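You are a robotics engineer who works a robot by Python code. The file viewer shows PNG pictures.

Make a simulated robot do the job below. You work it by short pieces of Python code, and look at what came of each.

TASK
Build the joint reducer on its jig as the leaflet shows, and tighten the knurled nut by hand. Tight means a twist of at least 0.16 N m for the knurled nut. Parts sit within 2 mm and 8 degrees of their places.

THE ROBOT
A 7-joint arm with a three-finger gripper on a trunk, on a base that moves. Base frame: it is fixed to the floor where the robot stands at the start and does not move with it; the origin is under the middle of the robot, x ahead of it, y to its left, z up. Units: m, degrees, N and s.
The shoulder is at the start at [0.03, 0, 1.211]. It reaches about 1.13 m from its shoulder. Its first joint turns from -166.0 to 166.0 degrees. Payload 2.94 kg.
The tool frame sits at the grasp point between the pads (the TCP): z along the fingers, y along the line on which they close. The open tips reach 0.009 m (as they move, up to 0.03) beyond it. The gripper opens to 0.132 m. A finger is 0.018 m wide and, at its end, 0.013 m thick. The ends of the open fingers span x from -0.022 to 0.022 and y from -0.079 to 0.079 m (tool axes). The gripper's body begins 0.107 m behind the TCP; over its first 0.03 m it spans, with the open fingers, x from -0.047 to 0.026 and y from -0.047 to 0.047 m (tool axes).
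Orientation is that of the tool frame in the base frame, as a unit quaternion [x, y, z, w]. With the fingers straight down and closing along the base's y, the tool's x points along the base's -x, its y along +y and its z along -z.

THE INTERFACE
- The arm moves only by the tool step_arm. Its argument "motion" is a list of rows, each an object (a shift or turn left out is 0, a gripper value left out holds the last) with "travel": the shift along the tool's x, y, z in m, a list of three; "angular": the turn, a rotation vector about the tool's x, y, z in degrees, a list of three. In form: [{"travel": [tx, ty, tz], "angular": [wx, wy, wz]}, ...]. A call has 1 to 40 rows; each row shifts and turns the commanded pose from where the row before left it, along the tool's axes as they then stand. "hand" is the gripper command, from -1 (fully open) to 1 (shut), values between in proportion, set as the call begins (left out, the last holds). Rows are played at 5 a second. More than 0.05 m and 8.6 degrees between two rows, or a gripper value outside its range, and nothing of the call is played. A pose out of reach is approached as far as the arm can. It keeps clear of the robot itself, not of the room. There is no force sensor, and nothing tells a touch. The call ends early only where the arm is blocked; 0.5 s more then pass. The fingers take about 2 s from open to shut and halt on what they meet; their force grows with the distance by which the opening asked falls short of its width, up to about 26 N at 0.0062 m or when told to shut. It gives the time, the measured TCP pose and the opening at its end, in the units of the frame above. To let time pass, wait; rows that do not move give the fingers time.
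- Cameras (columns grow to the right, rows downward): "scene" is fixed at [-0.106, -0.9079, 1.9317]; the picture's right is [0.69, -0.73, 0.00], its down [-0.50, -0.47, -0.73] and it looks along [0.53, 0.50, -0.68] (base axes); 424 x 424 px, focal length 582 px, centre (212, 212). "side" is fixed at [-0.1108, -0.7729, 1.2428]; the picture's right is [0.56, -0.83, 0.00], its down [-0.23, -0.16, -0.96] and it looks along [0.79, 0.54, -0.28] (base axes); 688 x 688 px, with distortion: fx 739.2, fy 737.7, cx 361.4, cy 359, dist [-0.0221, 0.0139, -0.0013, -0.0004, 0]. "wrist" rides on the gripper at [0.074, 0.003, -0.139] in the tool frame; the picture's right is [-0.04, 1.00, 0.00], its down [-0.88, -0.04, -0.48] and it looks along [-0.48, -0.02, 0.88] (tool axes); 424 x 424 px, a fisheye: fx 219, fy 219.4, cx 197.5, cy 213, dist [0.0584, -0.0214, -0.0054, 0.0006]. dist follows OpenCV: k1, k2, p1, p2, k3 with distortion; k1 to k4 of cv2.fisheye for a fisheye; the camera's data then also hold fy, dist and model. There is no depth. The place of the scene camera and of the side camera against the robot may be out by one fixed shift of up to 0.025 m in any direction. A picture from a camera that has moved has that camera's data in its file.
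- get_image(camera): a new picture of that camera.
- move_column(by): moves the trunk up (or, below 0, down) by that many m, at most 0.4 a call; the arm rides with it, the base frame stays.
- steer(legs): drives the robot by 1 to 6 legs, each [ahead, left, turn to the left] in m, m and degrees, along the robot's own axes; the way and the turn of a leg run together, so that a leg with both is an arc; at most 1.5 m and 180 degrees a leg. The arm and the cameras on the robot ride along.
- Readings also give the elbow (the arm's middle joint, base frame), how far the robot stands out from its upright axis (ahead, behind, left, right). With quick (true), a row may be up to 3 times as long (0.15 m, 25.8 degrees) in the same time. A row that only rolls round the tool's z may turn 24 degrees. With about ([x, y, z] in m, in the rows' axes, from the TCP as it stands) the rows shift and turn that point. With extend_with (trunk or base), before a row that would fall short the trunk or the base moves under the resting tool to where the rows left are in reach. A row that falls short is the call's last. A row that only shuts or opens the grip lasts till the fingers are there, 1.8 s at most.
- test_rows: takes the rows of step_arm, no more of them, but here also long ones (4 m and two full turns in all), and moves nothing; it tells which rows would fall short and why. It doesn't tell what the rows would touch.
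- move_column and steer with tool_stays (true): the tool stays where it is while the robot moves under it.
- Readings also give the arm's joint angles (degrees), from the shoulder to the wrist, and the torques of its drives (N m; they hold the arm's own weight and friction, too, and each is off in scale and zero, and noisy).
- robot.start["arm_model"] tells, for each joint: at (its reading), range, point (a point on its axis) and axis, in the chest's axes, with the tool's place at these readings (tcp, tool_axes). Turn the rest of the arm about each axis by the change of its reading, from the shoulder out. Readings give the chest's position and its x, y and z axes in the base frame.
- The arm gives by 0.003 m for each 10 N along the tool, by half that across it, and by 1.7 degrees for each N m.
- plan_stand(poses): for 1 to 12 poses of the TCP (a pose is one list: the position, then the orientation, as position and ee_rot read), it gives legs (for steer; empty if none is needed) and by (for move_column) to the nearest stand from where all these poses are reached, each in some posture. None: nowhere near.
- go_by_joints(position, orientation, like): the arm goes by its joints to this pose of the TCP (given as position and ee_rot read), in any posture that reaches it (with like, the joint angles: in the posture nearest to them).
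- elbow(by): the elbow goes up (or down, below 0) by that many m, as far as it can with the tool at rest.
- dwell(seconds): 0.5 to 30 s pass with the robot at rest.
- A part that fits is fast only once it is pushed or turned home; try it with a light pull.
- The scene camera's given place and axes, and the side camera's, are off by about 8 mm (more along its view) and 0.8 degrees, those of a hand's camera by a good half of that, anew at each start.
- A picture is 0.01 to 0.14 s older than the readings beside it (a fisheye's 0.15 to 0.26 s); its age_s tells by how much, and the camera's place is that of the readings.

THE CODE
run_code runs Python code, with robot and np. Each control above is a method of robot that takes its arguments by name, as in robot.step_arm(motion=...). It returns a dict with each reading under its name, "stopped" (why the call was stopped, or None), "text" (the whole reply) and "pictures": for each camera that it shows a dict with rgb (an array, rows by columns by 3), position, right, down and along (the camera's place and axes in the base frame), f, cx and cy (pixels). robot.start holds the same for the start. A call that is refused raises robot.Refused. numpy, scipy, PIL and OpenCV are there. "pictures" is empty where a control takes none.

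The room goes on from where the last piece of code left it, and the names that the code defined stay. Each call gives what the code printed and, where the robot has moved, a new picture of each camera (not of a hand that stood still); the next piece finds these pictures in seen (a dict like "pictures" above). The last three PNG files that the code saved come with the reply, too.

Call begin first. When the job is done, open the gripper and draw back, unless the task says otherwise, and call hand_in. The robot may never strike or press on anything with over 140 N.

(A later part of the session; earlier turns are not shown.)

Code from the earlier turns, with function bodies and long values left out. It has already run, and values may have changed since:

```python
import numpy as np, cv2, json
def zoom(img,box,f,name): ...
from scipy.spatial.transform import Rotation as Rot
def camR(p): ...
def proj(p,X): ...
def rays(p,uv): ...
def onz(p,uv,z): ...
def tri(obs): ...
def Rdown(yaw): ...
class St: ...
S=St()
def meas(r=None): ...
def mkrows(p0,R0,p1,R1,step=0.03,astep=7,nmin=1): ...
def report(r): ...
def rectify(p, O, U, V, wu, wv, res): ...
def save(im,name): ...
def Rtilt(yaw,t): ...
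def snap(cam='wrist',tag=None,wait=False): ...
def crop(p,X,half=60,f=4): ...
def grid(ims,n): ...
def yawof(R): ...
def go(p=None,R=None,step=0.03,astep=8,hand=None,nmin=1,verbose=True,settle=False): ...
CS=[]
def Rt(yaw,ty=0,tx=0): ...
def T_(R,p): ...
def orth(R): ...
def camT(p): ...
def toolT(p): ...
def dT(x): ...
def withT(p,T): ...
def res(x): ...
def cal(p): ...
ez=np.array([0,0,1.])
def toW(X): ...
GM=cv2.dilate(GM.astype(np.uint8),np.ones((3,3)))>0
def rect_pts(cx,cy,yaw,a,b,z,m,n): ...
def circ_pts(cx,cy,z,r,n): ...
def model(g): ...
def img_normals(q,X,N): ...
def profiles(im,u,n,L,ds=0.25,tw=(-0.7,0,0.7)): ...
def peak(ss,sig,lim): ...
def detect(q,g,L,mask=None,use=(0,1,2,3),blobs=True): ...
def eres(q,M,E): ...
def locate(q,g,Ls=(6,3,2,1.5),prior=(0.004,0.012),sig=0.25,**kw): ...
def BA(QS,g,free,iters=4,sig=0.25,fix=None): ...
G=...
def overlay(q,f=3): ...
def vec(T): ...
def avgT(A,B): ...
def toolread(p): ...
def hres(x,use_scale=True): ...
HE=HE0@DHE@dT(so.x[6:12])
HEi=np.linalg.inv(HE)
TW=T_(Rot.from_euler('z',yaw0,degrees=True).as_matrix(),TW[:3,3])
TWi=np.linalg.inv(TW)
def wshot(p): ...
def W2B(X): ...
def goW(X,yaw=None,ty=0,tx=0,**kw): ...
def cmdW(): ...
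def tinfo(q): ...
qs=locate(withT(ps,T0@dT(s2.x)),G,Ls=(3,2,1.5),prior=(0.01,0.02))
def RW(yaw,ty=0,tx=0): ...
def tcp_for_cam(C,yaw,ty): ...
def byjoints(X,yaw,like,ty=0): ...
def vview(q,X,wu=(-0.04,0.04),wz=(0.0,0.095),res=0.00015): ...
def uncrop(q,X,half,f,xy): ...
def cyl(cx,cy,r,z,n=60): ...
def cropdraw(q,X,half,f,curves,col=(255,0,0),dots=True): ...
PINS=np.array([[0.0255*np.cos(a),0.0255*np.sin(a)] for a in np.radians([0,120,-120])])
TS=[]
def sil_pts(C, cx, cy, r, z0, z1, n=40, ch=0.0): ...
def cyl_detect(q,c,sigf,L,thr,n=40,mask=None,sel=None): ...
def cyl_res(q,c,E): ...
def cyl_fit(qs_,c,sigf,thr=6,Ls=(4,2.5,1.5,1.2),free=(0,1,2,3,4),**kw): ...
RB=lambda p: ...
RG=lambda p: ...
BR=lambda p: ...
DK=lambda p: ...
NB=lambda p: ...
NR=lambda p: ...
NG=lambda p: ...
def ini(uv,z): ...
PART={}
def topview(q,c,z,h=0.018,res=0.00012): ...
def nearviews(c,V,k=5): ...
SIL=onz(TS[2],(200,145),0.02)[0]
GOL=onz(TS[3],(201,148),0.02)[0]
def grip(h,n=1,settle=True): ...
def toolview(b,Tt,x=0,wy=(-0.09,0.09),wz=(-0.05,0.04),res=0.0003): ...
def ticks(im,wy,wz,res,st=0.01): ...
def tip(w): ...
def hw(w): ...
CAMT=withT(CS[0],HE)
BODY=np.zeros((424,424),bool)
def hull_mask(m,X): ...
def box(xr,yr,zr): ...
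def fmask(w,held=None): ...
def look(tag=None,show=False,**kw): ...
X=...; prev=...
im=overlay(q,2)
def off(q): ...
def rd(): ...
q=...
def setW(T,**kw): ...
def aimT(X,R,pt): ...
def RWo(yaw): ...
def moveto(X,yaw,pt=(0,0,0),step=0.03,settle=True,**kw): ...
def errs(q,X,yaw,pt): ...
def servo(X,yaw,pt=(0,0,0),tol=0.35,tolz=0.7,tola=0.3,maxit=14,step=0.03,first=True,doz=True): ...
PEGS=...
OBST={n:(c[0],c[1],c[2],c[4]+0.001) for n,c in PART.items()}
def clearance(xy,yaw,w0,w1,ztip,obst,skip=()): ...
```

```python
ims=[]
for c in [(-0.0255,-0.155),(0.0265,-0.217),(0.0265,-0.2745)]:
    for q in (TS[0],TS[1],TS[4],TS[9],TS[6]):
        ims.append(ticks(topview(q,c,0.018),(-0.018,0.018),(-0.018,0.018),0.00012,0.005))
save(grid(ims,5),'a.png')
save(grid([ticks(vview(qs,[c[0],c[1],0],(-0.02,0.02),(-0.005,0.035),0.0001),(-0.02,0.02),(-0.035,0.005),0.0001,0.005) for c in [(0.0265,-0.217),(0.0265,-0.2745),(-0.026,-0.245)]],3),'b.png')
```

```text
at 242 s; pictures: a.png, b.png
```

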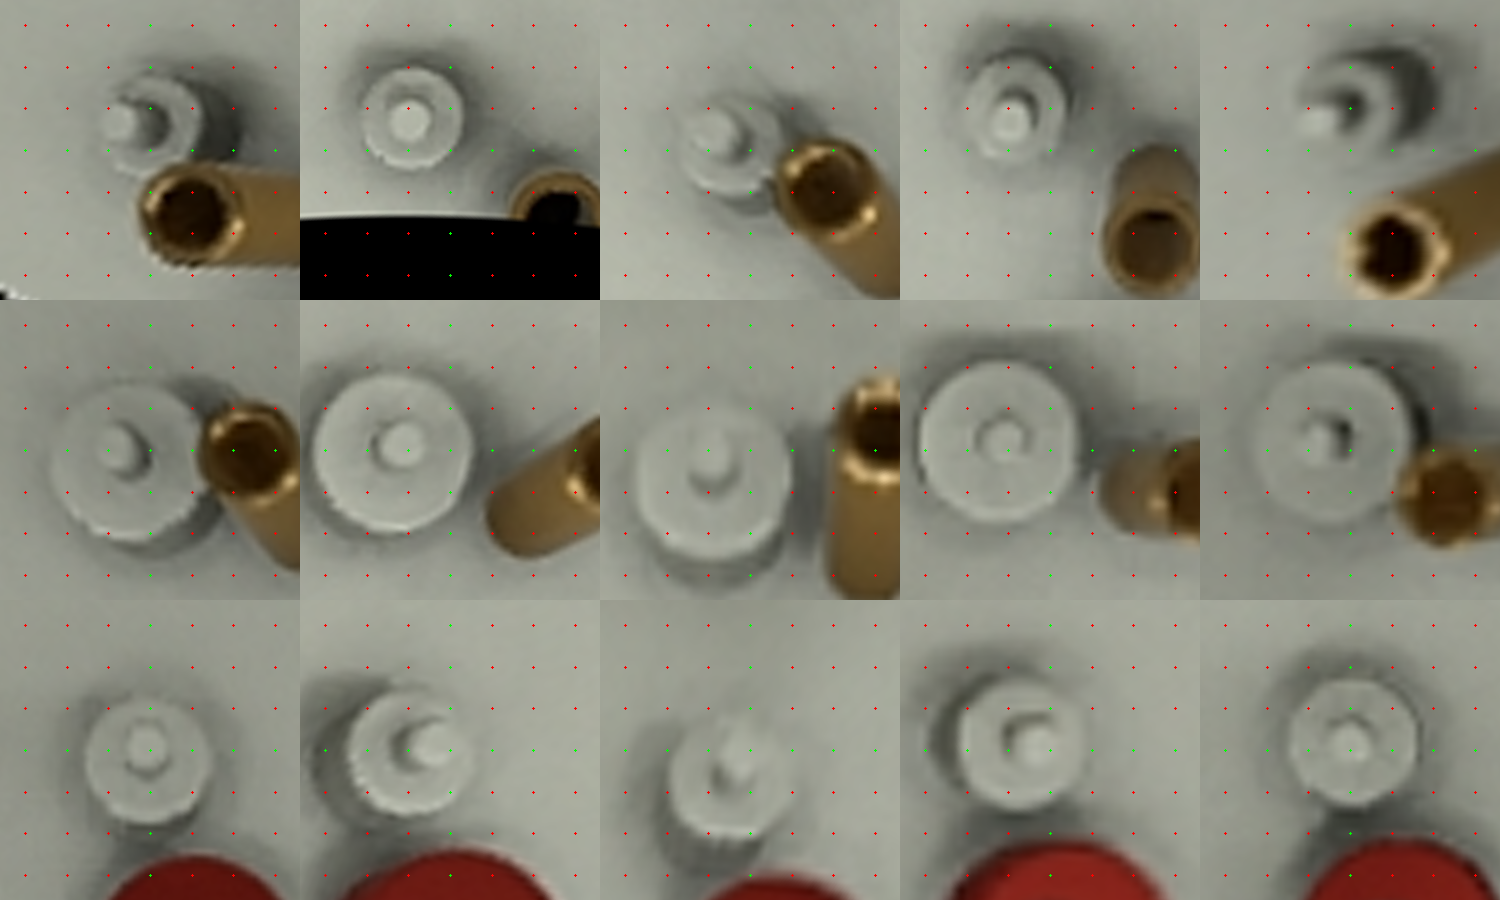

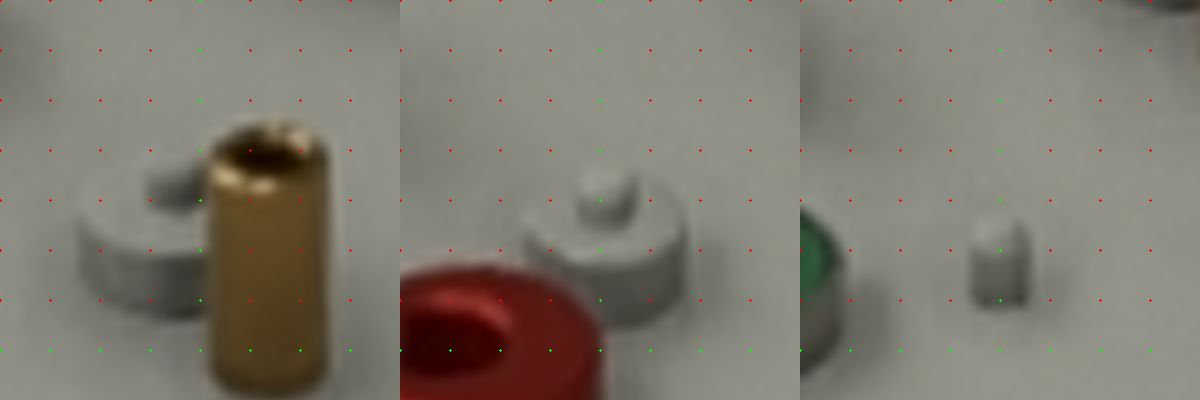

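```python
for k in PEGS: OBST.pop(k)
PEGS={'pd1':(-0.0223,-0.1507,0.0065,0.0125),'pd2':(0.0267,-0.2124,0.010,0.0125),'pd3':(0.0267,-0.2735,0.008,0.0125),'pg1':(-0.0223,-0.1507,0.003,0.018),'pg2':(0.0267,-0.2124,0.003,0.018),'pg3':(0.0267,-0.2735,0.003,0.018),'pg4':(-0.026,-0.245,0.003,0.0135),'pg5':(-0.026,-0.29,0.003,0.0135)}
OBST.update(PEGS)
for n in ('b2','b3'):
    print(n,[(y,float(clearance(PART[n],y,0.010,0.022,0.016,OBST,(n,'b1'))[0]),clearance(PART[n],y,0.010,0.022,0.016,OBST,(n,'b1'))[1]) for y in range(-165,121,10)])
grip(hw(0.024))
c=PART['b1']; PT_=(0,0.0007,tip(0.011))
moveto([c[0],c[1],0.10],85,PT_,settle=False); moveto([c[0],c[1],0.06],-108,PT_)
q=servo([c[0],c[1],0.036],-108,PT_,tol=0.6,tolz=1)
q=servo([c[0],c[1],0.0155],-108,PT_,step=0.004)
def both(q,X,half=45,f=6,name='a.png',curves=()):
    b=wshot(snap('side')); save(np.hstack([cropdraw(q,X,half,f,curves),cropdraw(b,X,half,f,curves)]),name); return b
b=both(q,[c[0],c[1],0.02])
```

```text
b2 [(-165, 2.5, 'pg1'), (-155, 4.6, 'pg1'), (-145, 6.1, 'pg1'), (-135, 4.1, 'nut'), (-125, 0.3, 'nut'), (-115, -2.3, 'nut'), (-105, -3.0, 'pg1'), (-95, -3.0, 'pg1'), (-85, -3.0, 'pg1'), (-75, -3.0, 'pg1'), (-65, -3.0, 'pg1'), (-55, -3.0, 'pg1'), (-45, -3.0, 'pg1'), (-35, -3.0, 'pg1'), (-25, -3.0, 'pg1'), (-15, -3.0, 'pg1'), (-5, -3.0, 'pg1'), (5, -3.0, 'pg1'), (15, -3.0, 'pg1'), (25, -3.0, 'pg1'), (35, -4.0, 'nut'), (45, -7.9, 'nut'), (55, -9.0, 'nut'), (65, -5.6, 'nut'), (75, -2.9, 'nut'), (85, -1.3, 'nut'), (95, -0.9, 'nut'), (105, -1.6, 'nut'), (115, -3.5, 'nut')]
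b3 [(-165, -3.0, 'pg2'), (-155, -0.1, 'pg2'), (-145, 2.4, 'pg2'), (-135, 4.5, 'pg2'), (-125, 6.1, 'pg2'), (-115, 5.9, 'pg2'), (-105, 2.3, 'pg2'), (-95, -1.2, 'pg2'), (-85, -3.0, 'pg2'), (-75, -3.0, 'pg2'), (-65, -3.0, 'pg2'), (-55, -3.0, 'pg2'), (-45, -3.0, 'pg2'), (-35, -3.0, 'pg2'), (-25, -3.0, 'pg2'), (-15, -3.0, 'pg2'), (-5, -3.0, 'pg2'), (5, -3.0, 'pg2'), (15, -3.0, 'pg2'), (25, -3.0, 'pg2'), (35, -3.0, 'pg2'), (45, -3.0, 'pg2'), (55, -3.0, 'pg2'), (65, -1.9, 'pg2'), (75, 1.7, 'pg2'), (85, 5.2, 'pg2'), (95, 6.3, 'pg2'), (105, 4.9, 'pg2'), (115, 2.9, 'pg2')]
servo it 3 err mm [-0.23 -0.13  0.47] deg [-0.21  0.    0.05] bias [ 0.9 -0.8 -1.7] rms 0.11 n 148 w 0.0238
servo it 0 err mm [ 0.07 -0.01  0.12] deg [-0.2   0.03  0.04] bias [ 0.9 -0.8 -1.7] rms 0.13 n 131 w 0.0238
at 257 s; pictures: scene, wrist, side, a.png
```

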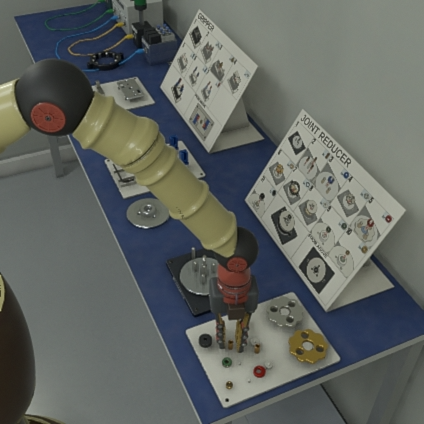

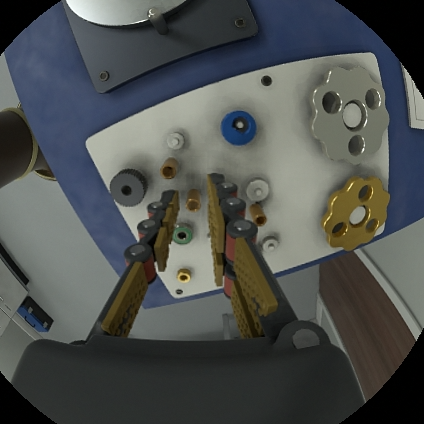

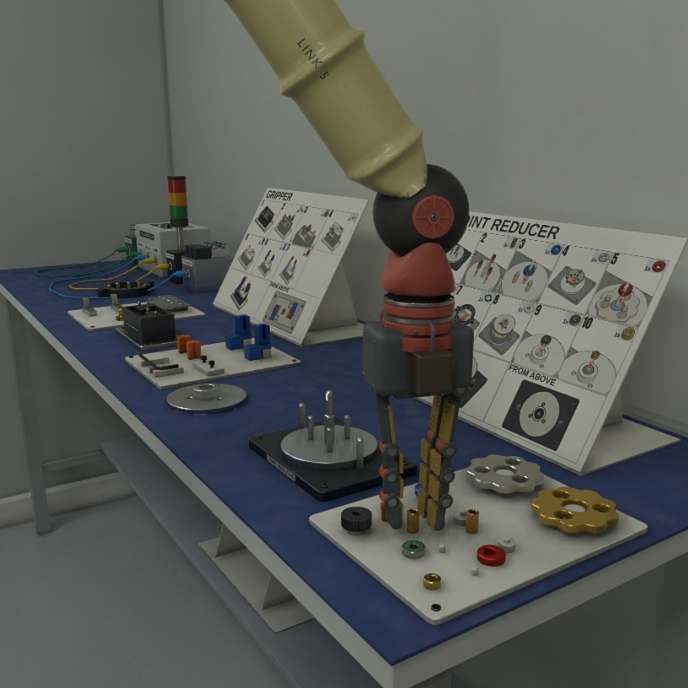

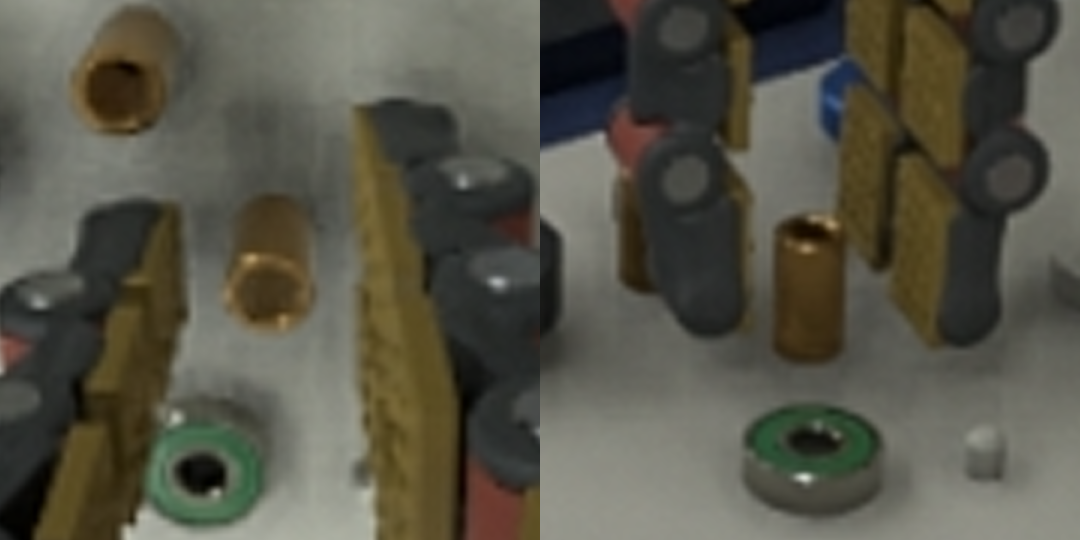

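```python
qpre=q
print(grip(hw(0.015))); print(grip(hw(0.009))); print(grip(hw(0.003)))
S.held=(0,0.0007,0.007,0.017,0.041)
qg=look(show=True); b=both(qg,[c[0],c[1],0.02],name='a.png')
moveto([c[0],c[1],0.035],-108,PT_,step=0.004,settle=False); moveto([c[0],c[1],0.06],-108,PT_)
q=look(show=True); Xh=(q['tool']@[0,0,0.03,1])[:3]; b=both(q,Xh,name='b.png')
```

```text
0.0148
0.0103
0.0098
tool mm [ -27.24 -200.43   44.48] -cmd [-1.32  0.32  1.75] rot [-0.52  0.12  0.02] rms 0.14 n 125 w 0.0098
tool mm [ -27.09 -198.85   89.57] -cmd [-1.17  1.9   2.34] rot [-0.41  0.37  0.03] rms 0.12 n 164 w 0.0098
at 265 s; pictures: scene, wrist, side, a.png, b.png
```

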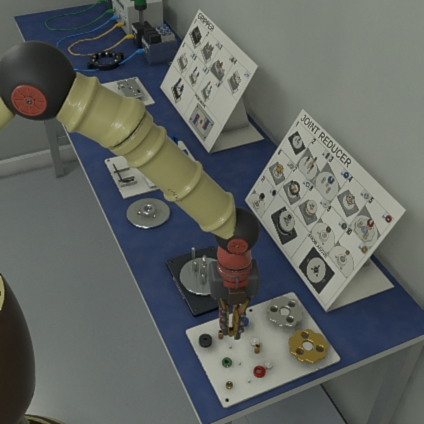

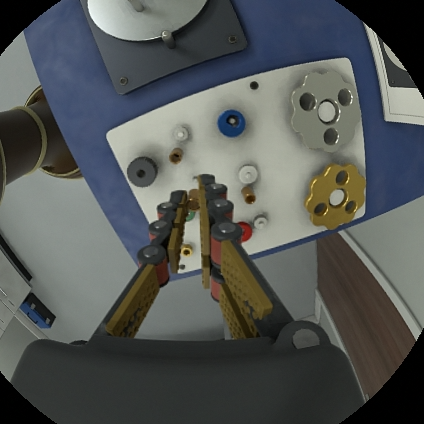

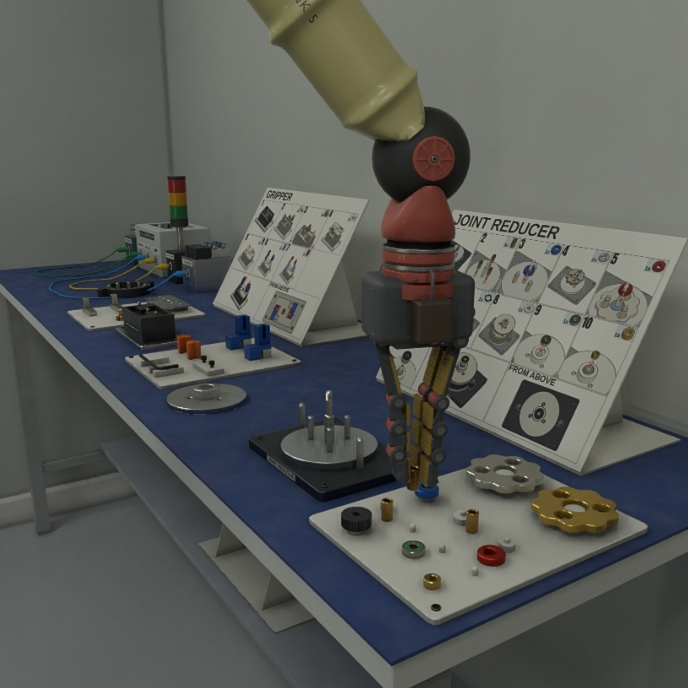

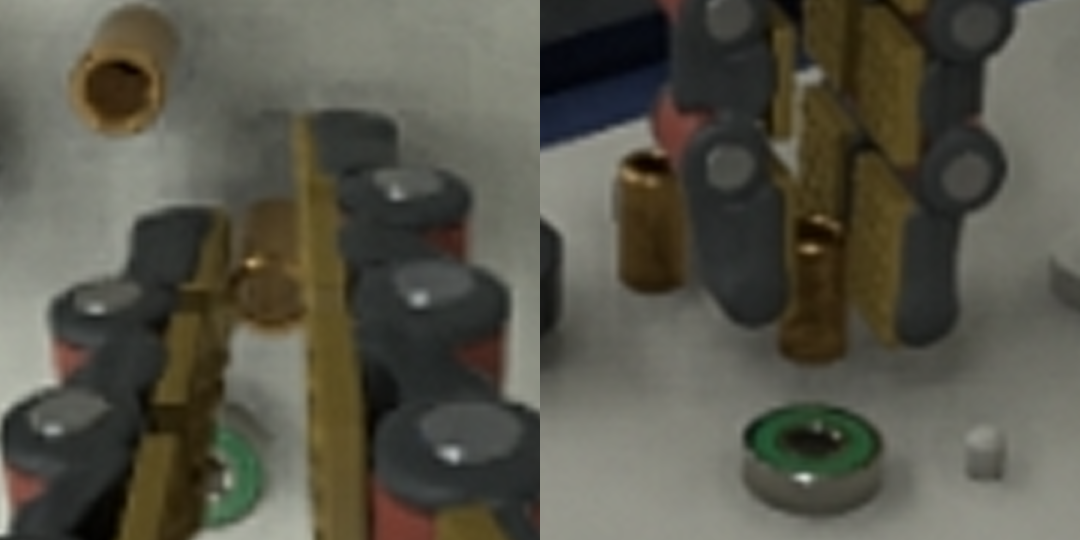

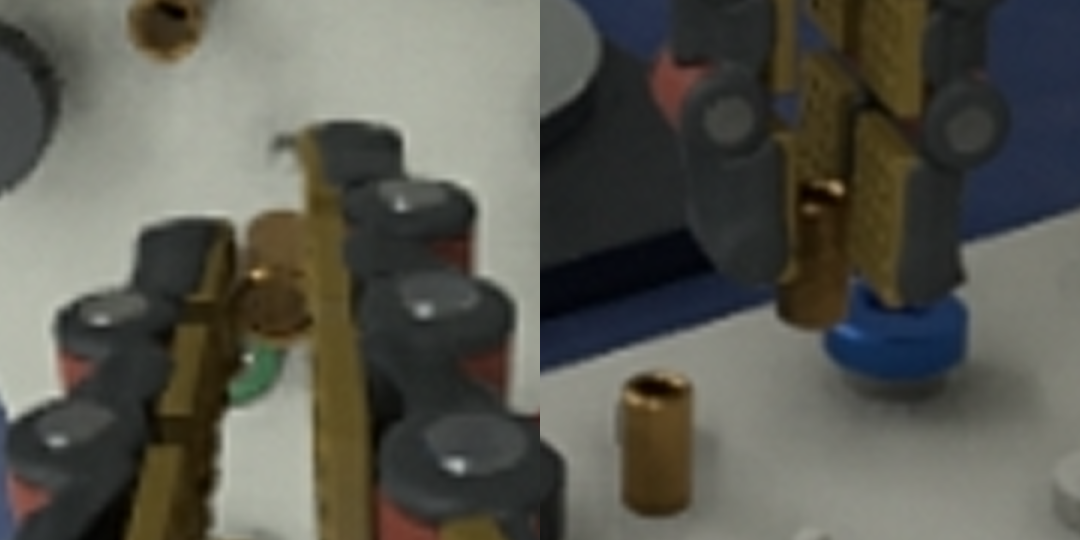

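```python
def intool(q,Tt): return withT(q,np.linalg.inv(Tt)@camT(q))
def inspect(yaws,X=(-0.05,-0.09,0.13),pt=(0,0,0)):
    out=[]
    for y in yaws:
        moveto(X,y,pt); q=look(); b=wshot(snap('side')); out.append((intool(q,q['tool']),intool(b,q['tool'])))
    return out
def faceview(qt,C,h=0.02,res=0.00008,curves=(),col=(0,255,0)):
    # virtual pinhole view centred on C (tool frame), upright
    d=np.asarray(C,float)-qt['position']; D=np.linalg.norm(d); d/=D; U=np.cross(d,-ez if qt['position'][2]<C[2] and qt.get('istool',True) else ez); U/=np.linalg.norm(U); Vv=np.cross(d,U)
    im=rectify(qt,C,U,Vv,(-h,h),(-h,h),res).copy()
    for c in curves:
        r=np.asarray(c)-qt['position']; r=r*(D/(r@d))[:,None]+qt['position']-C
        for a in np.stack([r@U+h,r@Vv+h],1)/res: cv2.circle(im,(int(a[0]*8),int(a[1]*8)),7,col,-1,cv2.LINE_AA,3)
    return im
def tcyl(T,r,h,n=40):
    out=[cyl(0,0,r,z,n) for z in (0,-h)]
    return [c@T[:3,:3].T+T[:3,3] for c in out]
moveto([-0.026,-0.2,0.13],-108,settle=False)
INS=inspect([-123,-33,57])
Th=T_(np.eye(3),[0,0.0007,0.0385])
cv_=tcyl(Th,0.006,0.021)
save(grid([faceview(b,np.array([0,0,0.028]),curves=cv_) for a,b in INS]+[faceview(a,np.array([0,0,0.028]),curves=cv_) for a,b in INS],3),'a.png')
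```

```text
at 275 s; pictures: scene, wrist, side, a.png
```

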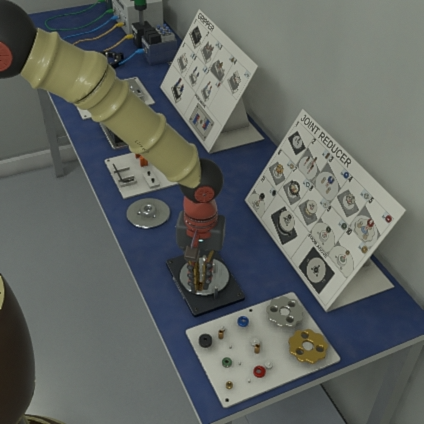

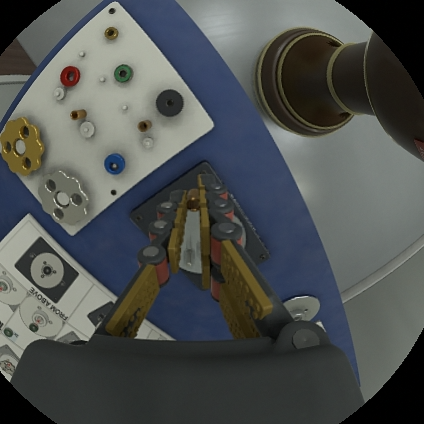

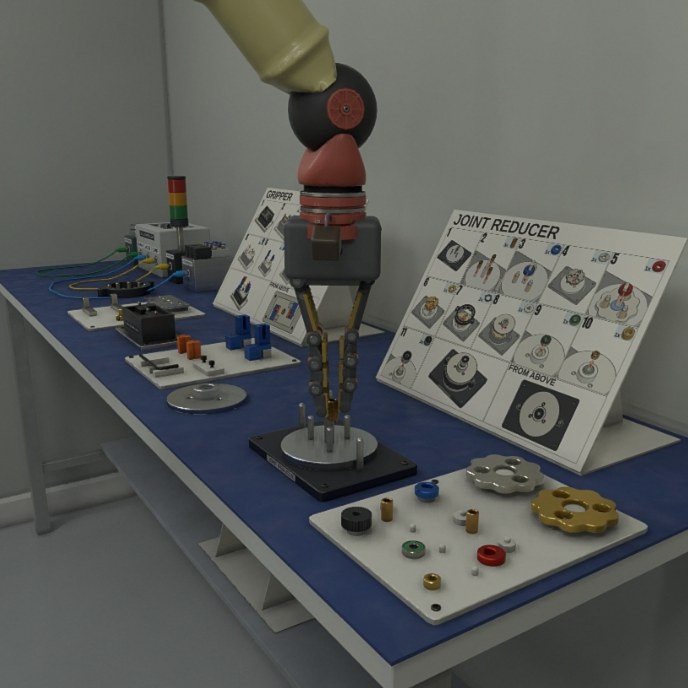

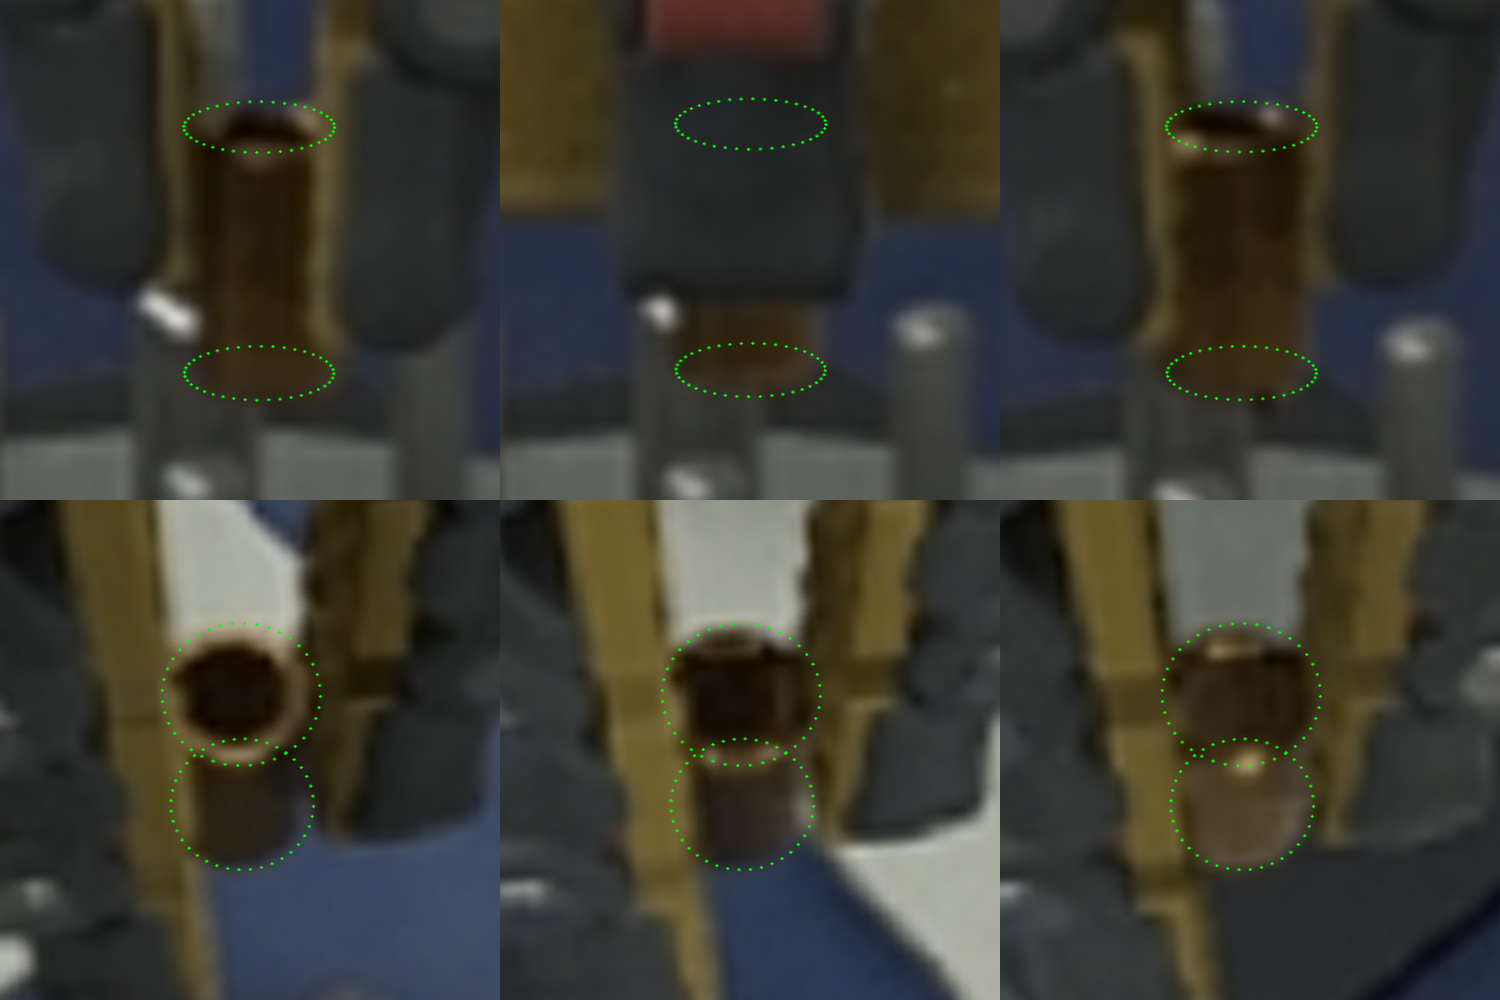

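```python
JOB={'shaft':(0,0,0.006,0.088),'pc':(*PINS[0],0.006,0.051),'pb':(*PINS[1],0.006,0.051),'pa':(*PINS[2],0.006,0.051),'o1':(0,0.0667,0.004,0.051),'o2':(0,-0.0667,0.004,0.051)}
for n,y in (('pa',85),('pb',-35),('pc',-25)): print(n,clearance(JOB[n],y,0.009,0.02,0.03,JOB,(n,)))
PB=(0,0.001,0.0388); pin=PINS[2]; yw=85
moveto([-0.03,-0.06,0.10],yw,PB,settle=False); moveto([*pin,0.10],yw,PB,settle=False)
q=servo([*pin,0.062],yw,PB,tol=0.7,tolz=1,step=0.01)
q=servo([*pin,0.0525],yw,PB,tol=0.3,step=0.003)
b=both(q,[*pin,0.052],30,9,name='a.png')
```

```text
pa (np.float64(7.1), 'shaft')
pb (np.float64(7.1), 'shaft')
pc (np.float64(7.1), 'shaft')
servo it 1 err mm [-0.06 -0.32  0.16] deg [ 0.05 -0.1   0.18] bias [ 0.  -1.6 -1.6] rms 0.12 n 119 w 0.0098
servo it 2 err mm [-0.18  0.18 -0.46] deg [0.07 0.12 0.21] bias [-0.7 -1.2  0. ] rms 0.14 n 116 w 0.0098
at 284 s; pictures: scene, wrist, side, a.png
```

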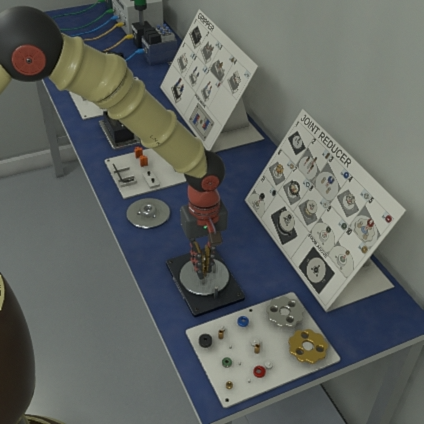

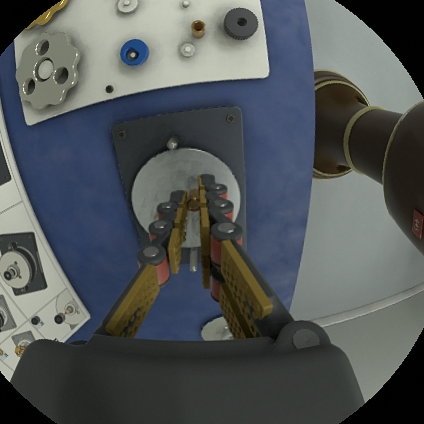

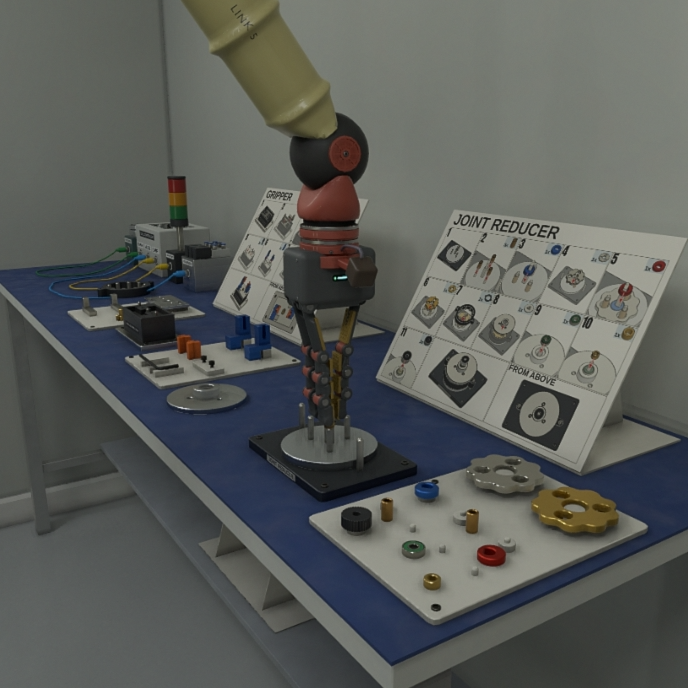

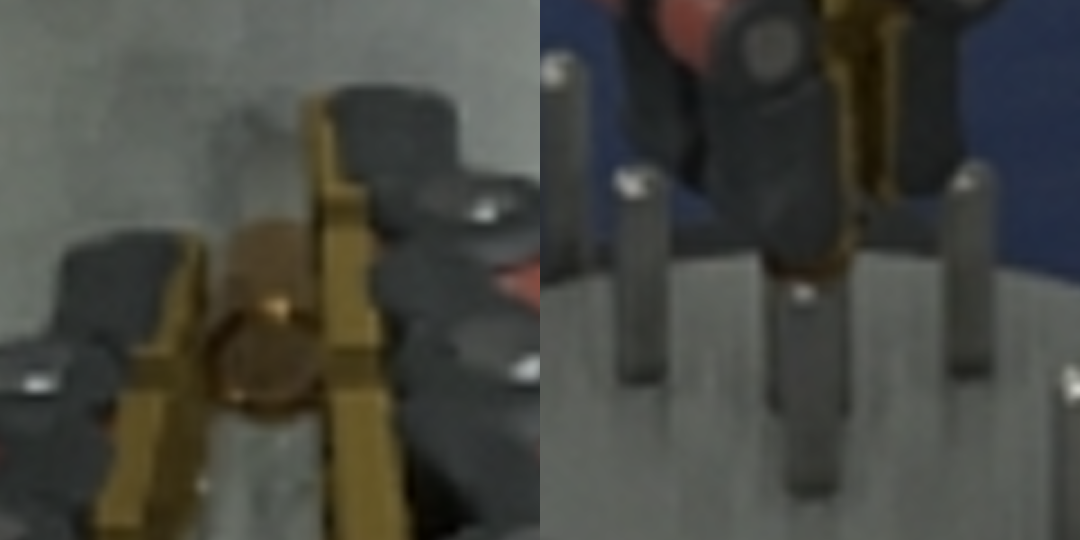

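```python
def descend(xy,zs,yaw,pt,lim=2.2,gain=0.4,step=0.0015):
    out=[]
    for z in zs:
        X=[xy[0],xy[1],z]; moveto(X,yaw,pt,step=step); q=look(); e,a=errs(q,X,yaw,pt); out.append(q)
        print('z %.1f'%(z*1000),'err',np.round(-e*1000,2),'deg',np.round(-np.degrees(a),2),'w',q['w'],'tq',S.last['joint torques'][1:4],'rms %.2f'%q['rms'])
        if -e[2]*1000>lim: print('LAG'); break
        S.bias[:2]+=gain*e[:2]
    return out
def handstrip(qs_,C=(0,0,0.028),h=0.02,res=0.00013,n=6): return grid([faceview(intool(q,q['tool']),np.array(C),h,res) for q in qs_],n)
D=descend(pin,[0.048,0.044,0.038],yw,PB)
save(handstrip([q]+D),'b.png'); b=both(D[-1],[*pin,0.04],30,9,name='a.png')
```

```text
z 48.0 err [0.08 0.21 0.5 ] deg [0.01 0.13 0.22] w 0.0098 tq [-23.16, -16.48, -10.42] rms 0.14
z 44.0 err [-0.09 -0.11  0.23] deg [ 0.18 -0.02  0.18] w 0.0098 tq [-23.04, -15.91, -9.23] rms 0.17
z 38.0 err [ 0.05  0.09 -0.59] deg [0.11 0.1  0.19] w 0.0098 tq [-22.96, -16.55, -10.74] rms 0.15
at 288 s; pictures: scene, wrist, side, b.png, a.png
```

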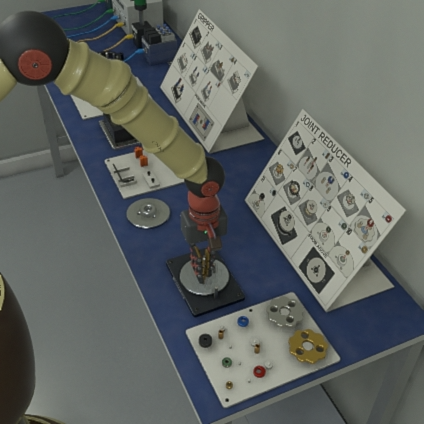

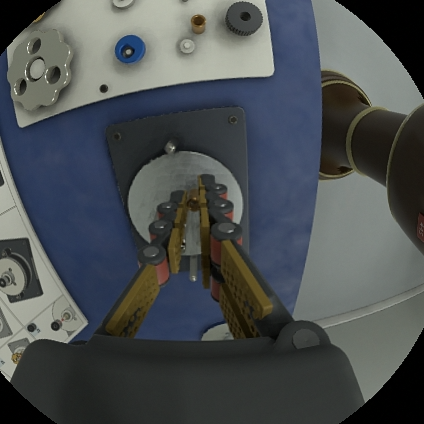

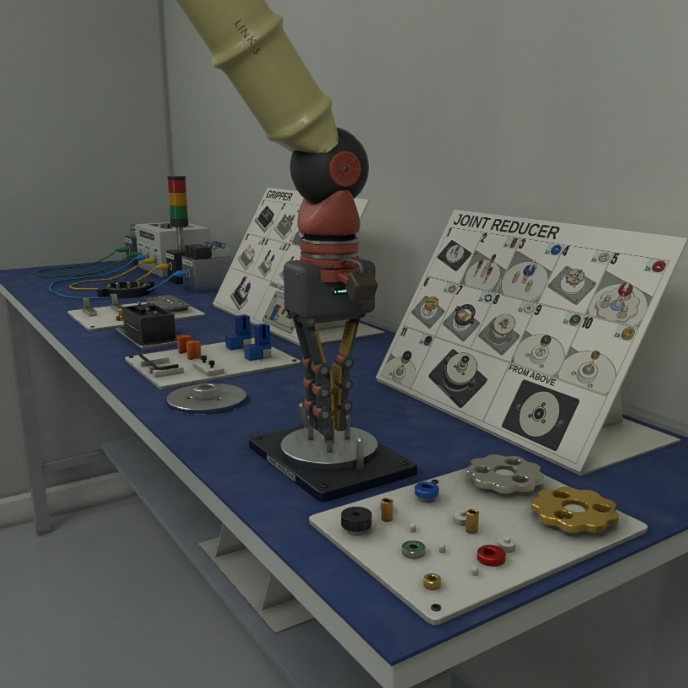

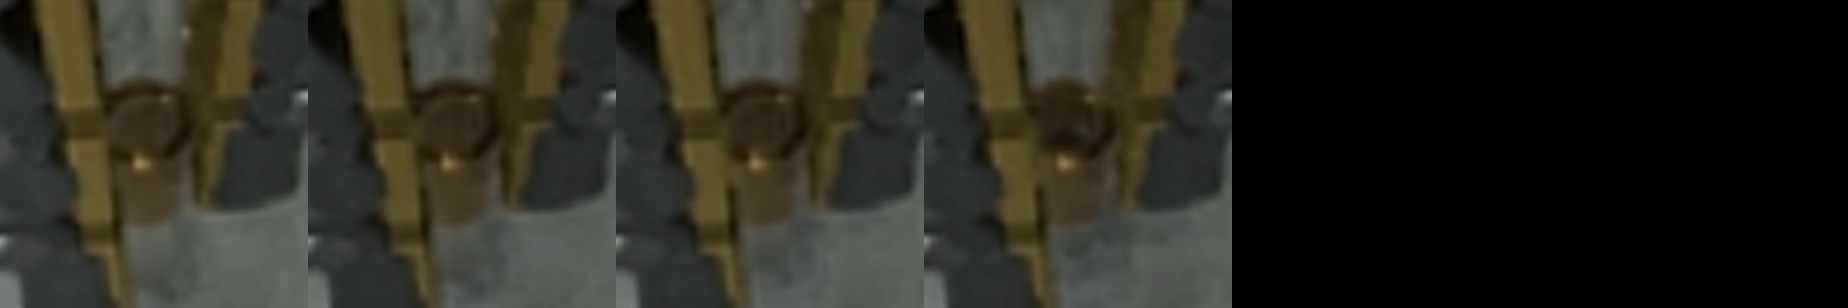

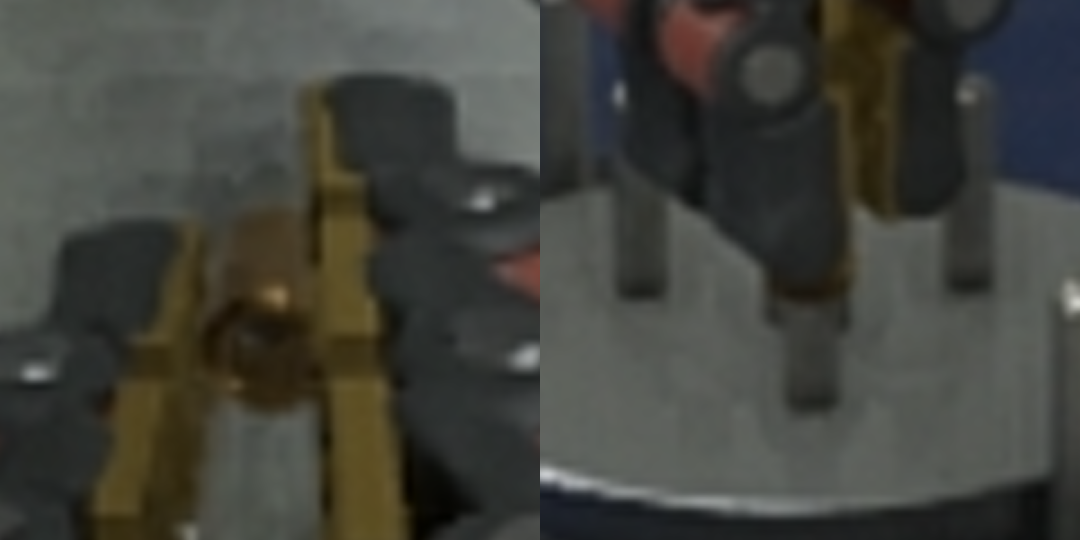

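```python
D=descend(pin,[0.031,0.026,0.0225],yw,PB)
print(grip(hw(0.02))); S.held=None
moveto([*pin,0.05],yw,PB,step=0.005,settle=False); moveto([*pin,0.10],yw,PB)
q=look(show=True); b=both(q,[*pin,0.035],35,8,name='a.png',curves=[cyl(*pin,0.006,z,30) for z in (0.0215,0.0432)])
```

```text
z 31.0 err [-0.07  0.05  0.5 ] deg [ 0.03 -0.03  0.19] w 0.0098 tq [-22.75, -15.45, -8.32] rms 0.14
z 26.0 err [ 0.05 -0.19  0.85] deg [0.21 0.1  0.17] w 0.0098 tq [-22.8, -15.86, -9.54] rms 0.13
z 22.5 err [ 0.11 -0.21  0.44] deg [0.24 0.14 0.17] w 0.0098 tq [-22.79, -15.82, -9.51] rms 0.15
0.02
tool mm [-11.25 -21.75 139.77] -cmd [1.37 1.74 0.92] rot [-0.42  0.44  0.24] rms 0.11 n 127 w 0.02
at 298 s; pictures: scene, wrist, side, a.png
```

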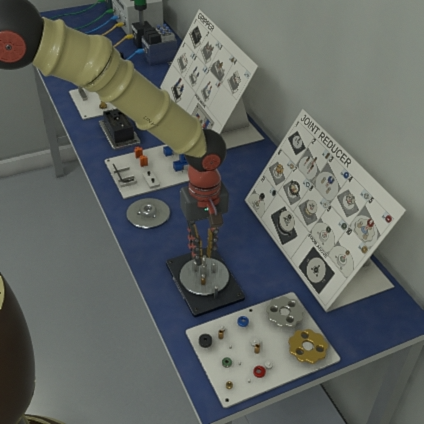

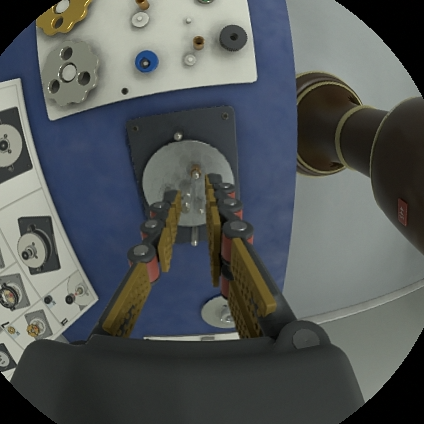

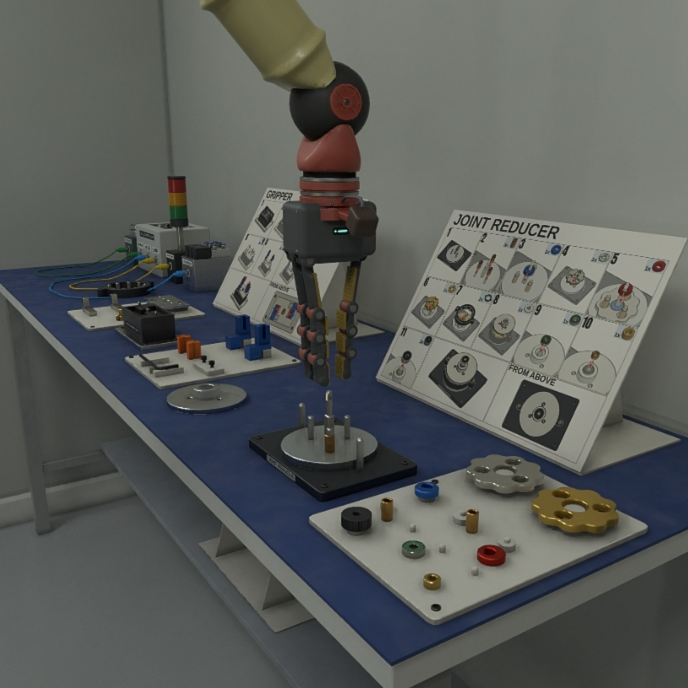

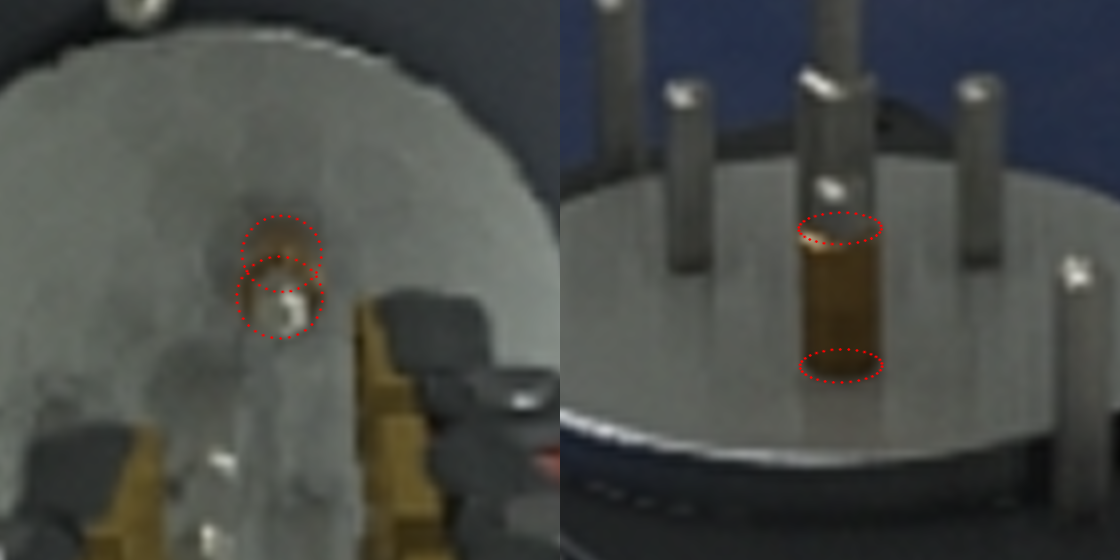

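```python
def approach(xy,yaw,wopen,ztip,pt,zsafe=0.04,ztravel=0.115):
    cur=(cmdW()@[*pt,1])[:3]-S.bias
    if cur[2]<ztravel-0.012: moveto([cur[0],cur[1],ztravel],Rot.from_rotvec(-S.rb).as_matrix()@cmdW()[:3,:3],pt,settle=False)
    if abs(S.hand-hw(wopen))>0.01: grip(hw(wopen),settle=False)
    moveto([*xy,ztravel],yaw,pt,settle=False)
    q=servo([*xy,zsafe],yaw,pt,tol=0.6,tolz=1,step=0.02)
    q=servo([*xy,ztip],yaw,pt,tol=0.35,tolz=0.5,step=0.004)
    return q
def pick_bush(n,yaw):
    c=PART[n]; q=approach(c[:2],yaw,0.022,0.0158,(0,0.001,tip(0.011)))
    b0=wshot(snap('side'))
    print(grip(hw(0.015)),grip(hw(0.009)),grip(hw(0.003))); S.held=(0,0.001,0.007,0.017,0.041)
    qg=look(show=True); b1=wshot(snap('side'))
    moveto([c[0],c[1],0.035],yaw,PT_,step=0.004,settle=False); moveto([c[0],c[1],0.12],yaw,PT_,settle=False)
    X=[c[0],c[1],0.02]; save(grid([crop(v,X,35,6) for v in (q,qg,b0,b1)],4),'b.png')
    INS=inspect([-33,57]); cv_=tcyl(T_(np.eye(3),[0,0.001,0.0385]),0.006,0.021)
    save(grid([faceview(b,np.array([0,0,0.028]),curves=cv_) for a,b in INS]+[faceview(INS[0][0],np.array([0,0,0.028]),curves=cv_)],3),'a.png')
pick_bush('b2',-145)
```

```text
servo it 6 err mm [ 0.35 -0.07 -0.2 ] deg [-0.03  0.18  0.03] bias [ 1.3 -1.  -2.7] rms 0.09 n 164 w 0.0223
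servo it 14 err mm [ 0.   -0.63  0.46] deg [-0.23 -0.11  0.01] bias [ 0.1 -1.3 -2.9] rms 0.07 n 115 w 0.0223
0.0151 0.0107 0.01
tool mm [ -34.44 -166.75   44.91] -cmd [0.06 1.31 3.04] rot [-0.17  0.58 -0.2 ] rms 0.09 n 109 w 0.01
at 344 s; pictures: scene, wrist, side, b.png, a.png
```

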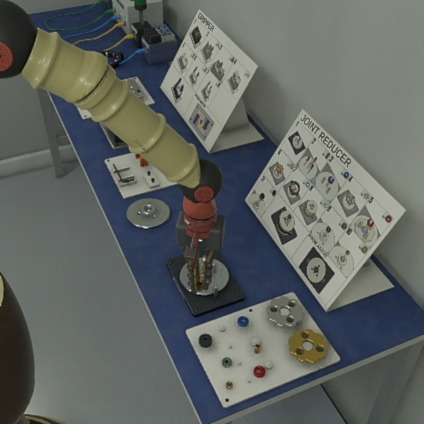

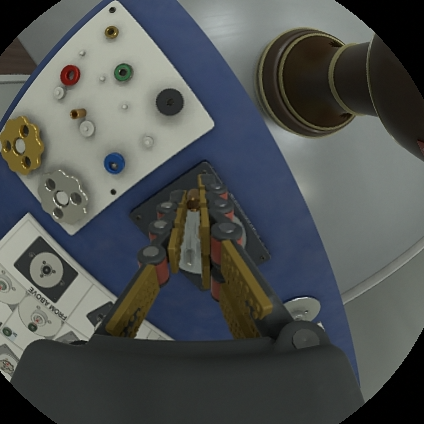

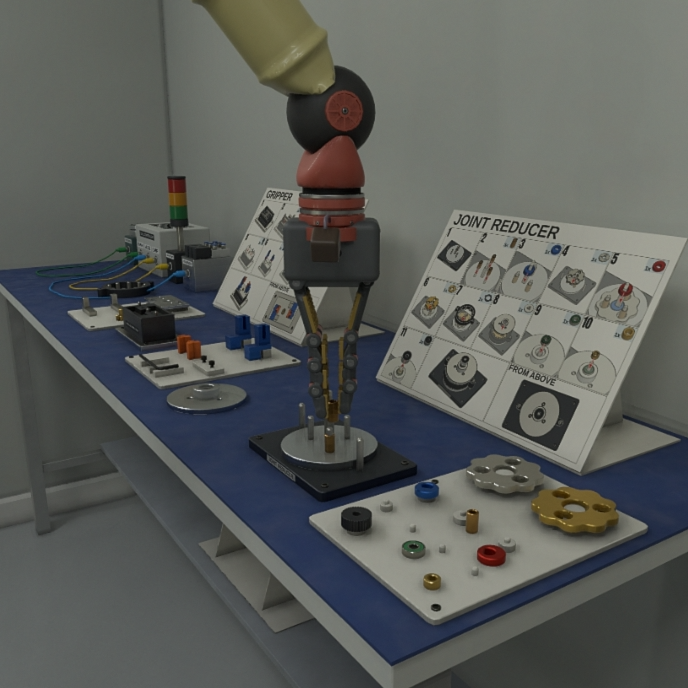

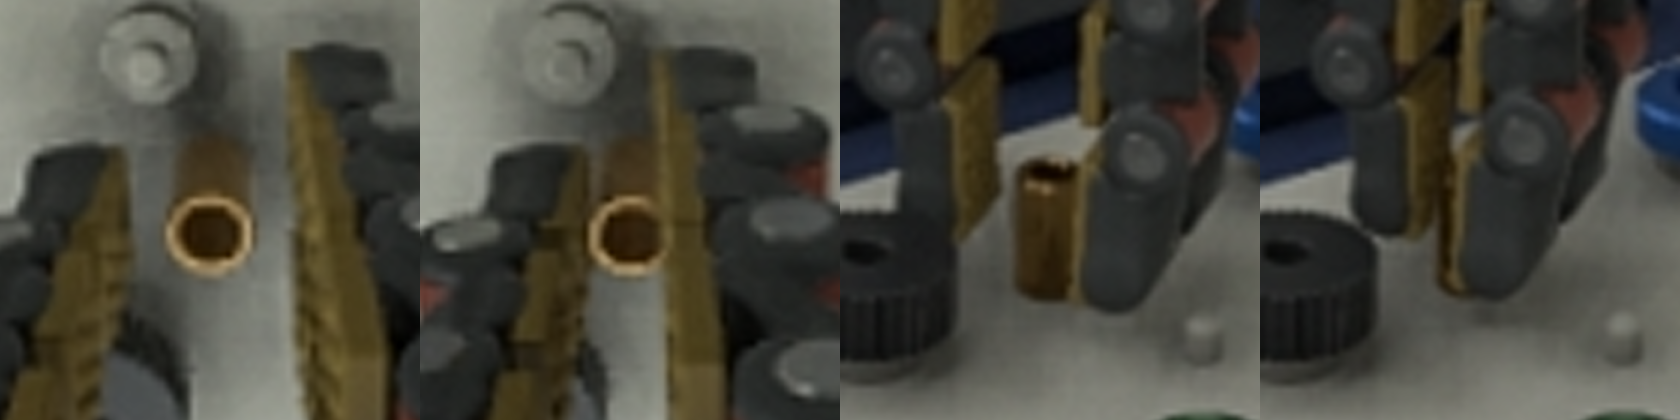

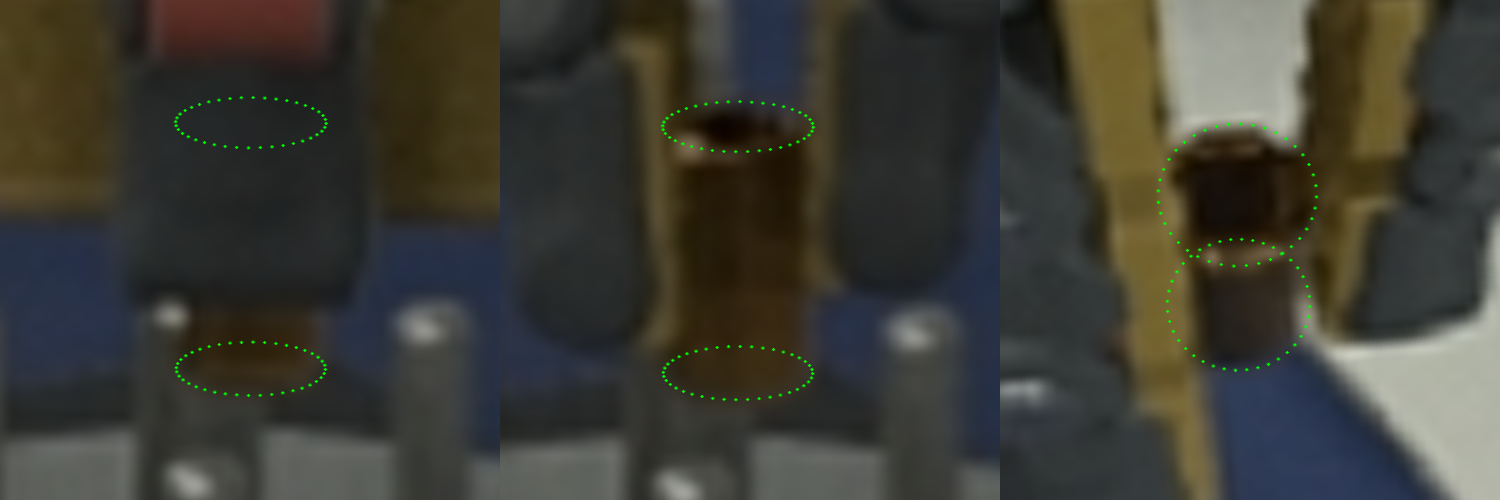

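```python
def place_bush(pin,yw,PB=(0,0.001,0.0390)):
    moveto([-0.04,-0.07,0.11],yw,PB,settle=False); moveto([*pin,0.105],yw,PB,settle=False)
    q=servo([*pin,0.062],yw,PB,tol=0.7,tolz=1,step=0.01)
    q=servo([*pin,0.0528],yw,PB,tol=0.35,step=0.003)
    b=wshot(snap('side'))
    D=descend(pin,[0.048,0.044,0.038,0.031,0.026,0.0225],yw,PB)
    save(handstrip([q]+D,n=7,res=0.00016),'b.png')
    if len(D)<6: return
    print(grip(hw(0.02))); S.held=None
    moveto([*pin,0.05],yw,PB,step=0.005,settle=False); moveto([*pin,0.10],yw,PB)
    q=look(show=True); b=both(q,[*pin,0.035],35,8,name='a.png',curves=[cyl(*pin,0.006,z,30) for z in (0.0215,0.0432)])
place_bush(PINS[1],-35)
```

```text
servo it 1 err mm [ 0.51  0.18 -0.33] deg [-0.11  0.14  0.22] bias [-0.  -0.3 -0.1] rms 0.09 n 156 w 0.01
servo it 14 err mm [-0.9   0.36 -0.49] deg [ 0.2  -0.15  0.23] bias [-2.  -0.1 -1.1] rms 0.08 n 149 w 0.01
z 48.0 err [-0.22  0.11  0.7 ] deg [ 0.12 -0.23  0.23] w 0.01 tq [-22.07, -15.35, -8.68] rms 0.09
z 44.0 err [-0.31 -0.05 -0.8 ] deg [-0.14 -0.28 -0.07] w 0.01 tq [-22.06, -15.53, -8.65] rms 0.09
z 38.0 err [ 0.17 -0.13  1.04] deg [ 0.07 -0.11 -0.05] w 0.01 tq [-22.86, -16.84, -10.99] rms 0.08
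z 31.0 err [-0.06 -0.04 -0.42] deg [-0.03 -0.2  -0.05] w 0.01 tq [-23.11, -16.27, -9.3] rms 0.09
z 26.0 err [-0.41 -0.1  -0.07] deg [-0.1  -0.27 -0.02] w 0.01 tq [-22.66, -15.59, -8.65] rms 0.09
z 22.5 err [-0.31 -0.13 -0.58] deg [-0.11 -0.37 -0.05] w 0.01 tq [-21.61, -14.47, -6.66] rms 0.08
0.02
tool mm [-14.32  23.97 139.67] -cmd [0.8  2.78 1.79] rot [-0.2   0.19 -0.13] rms 0.08 n 167 w 0.02
at 381 s; pictures: scene, wrist, side, b.png, a.png
```

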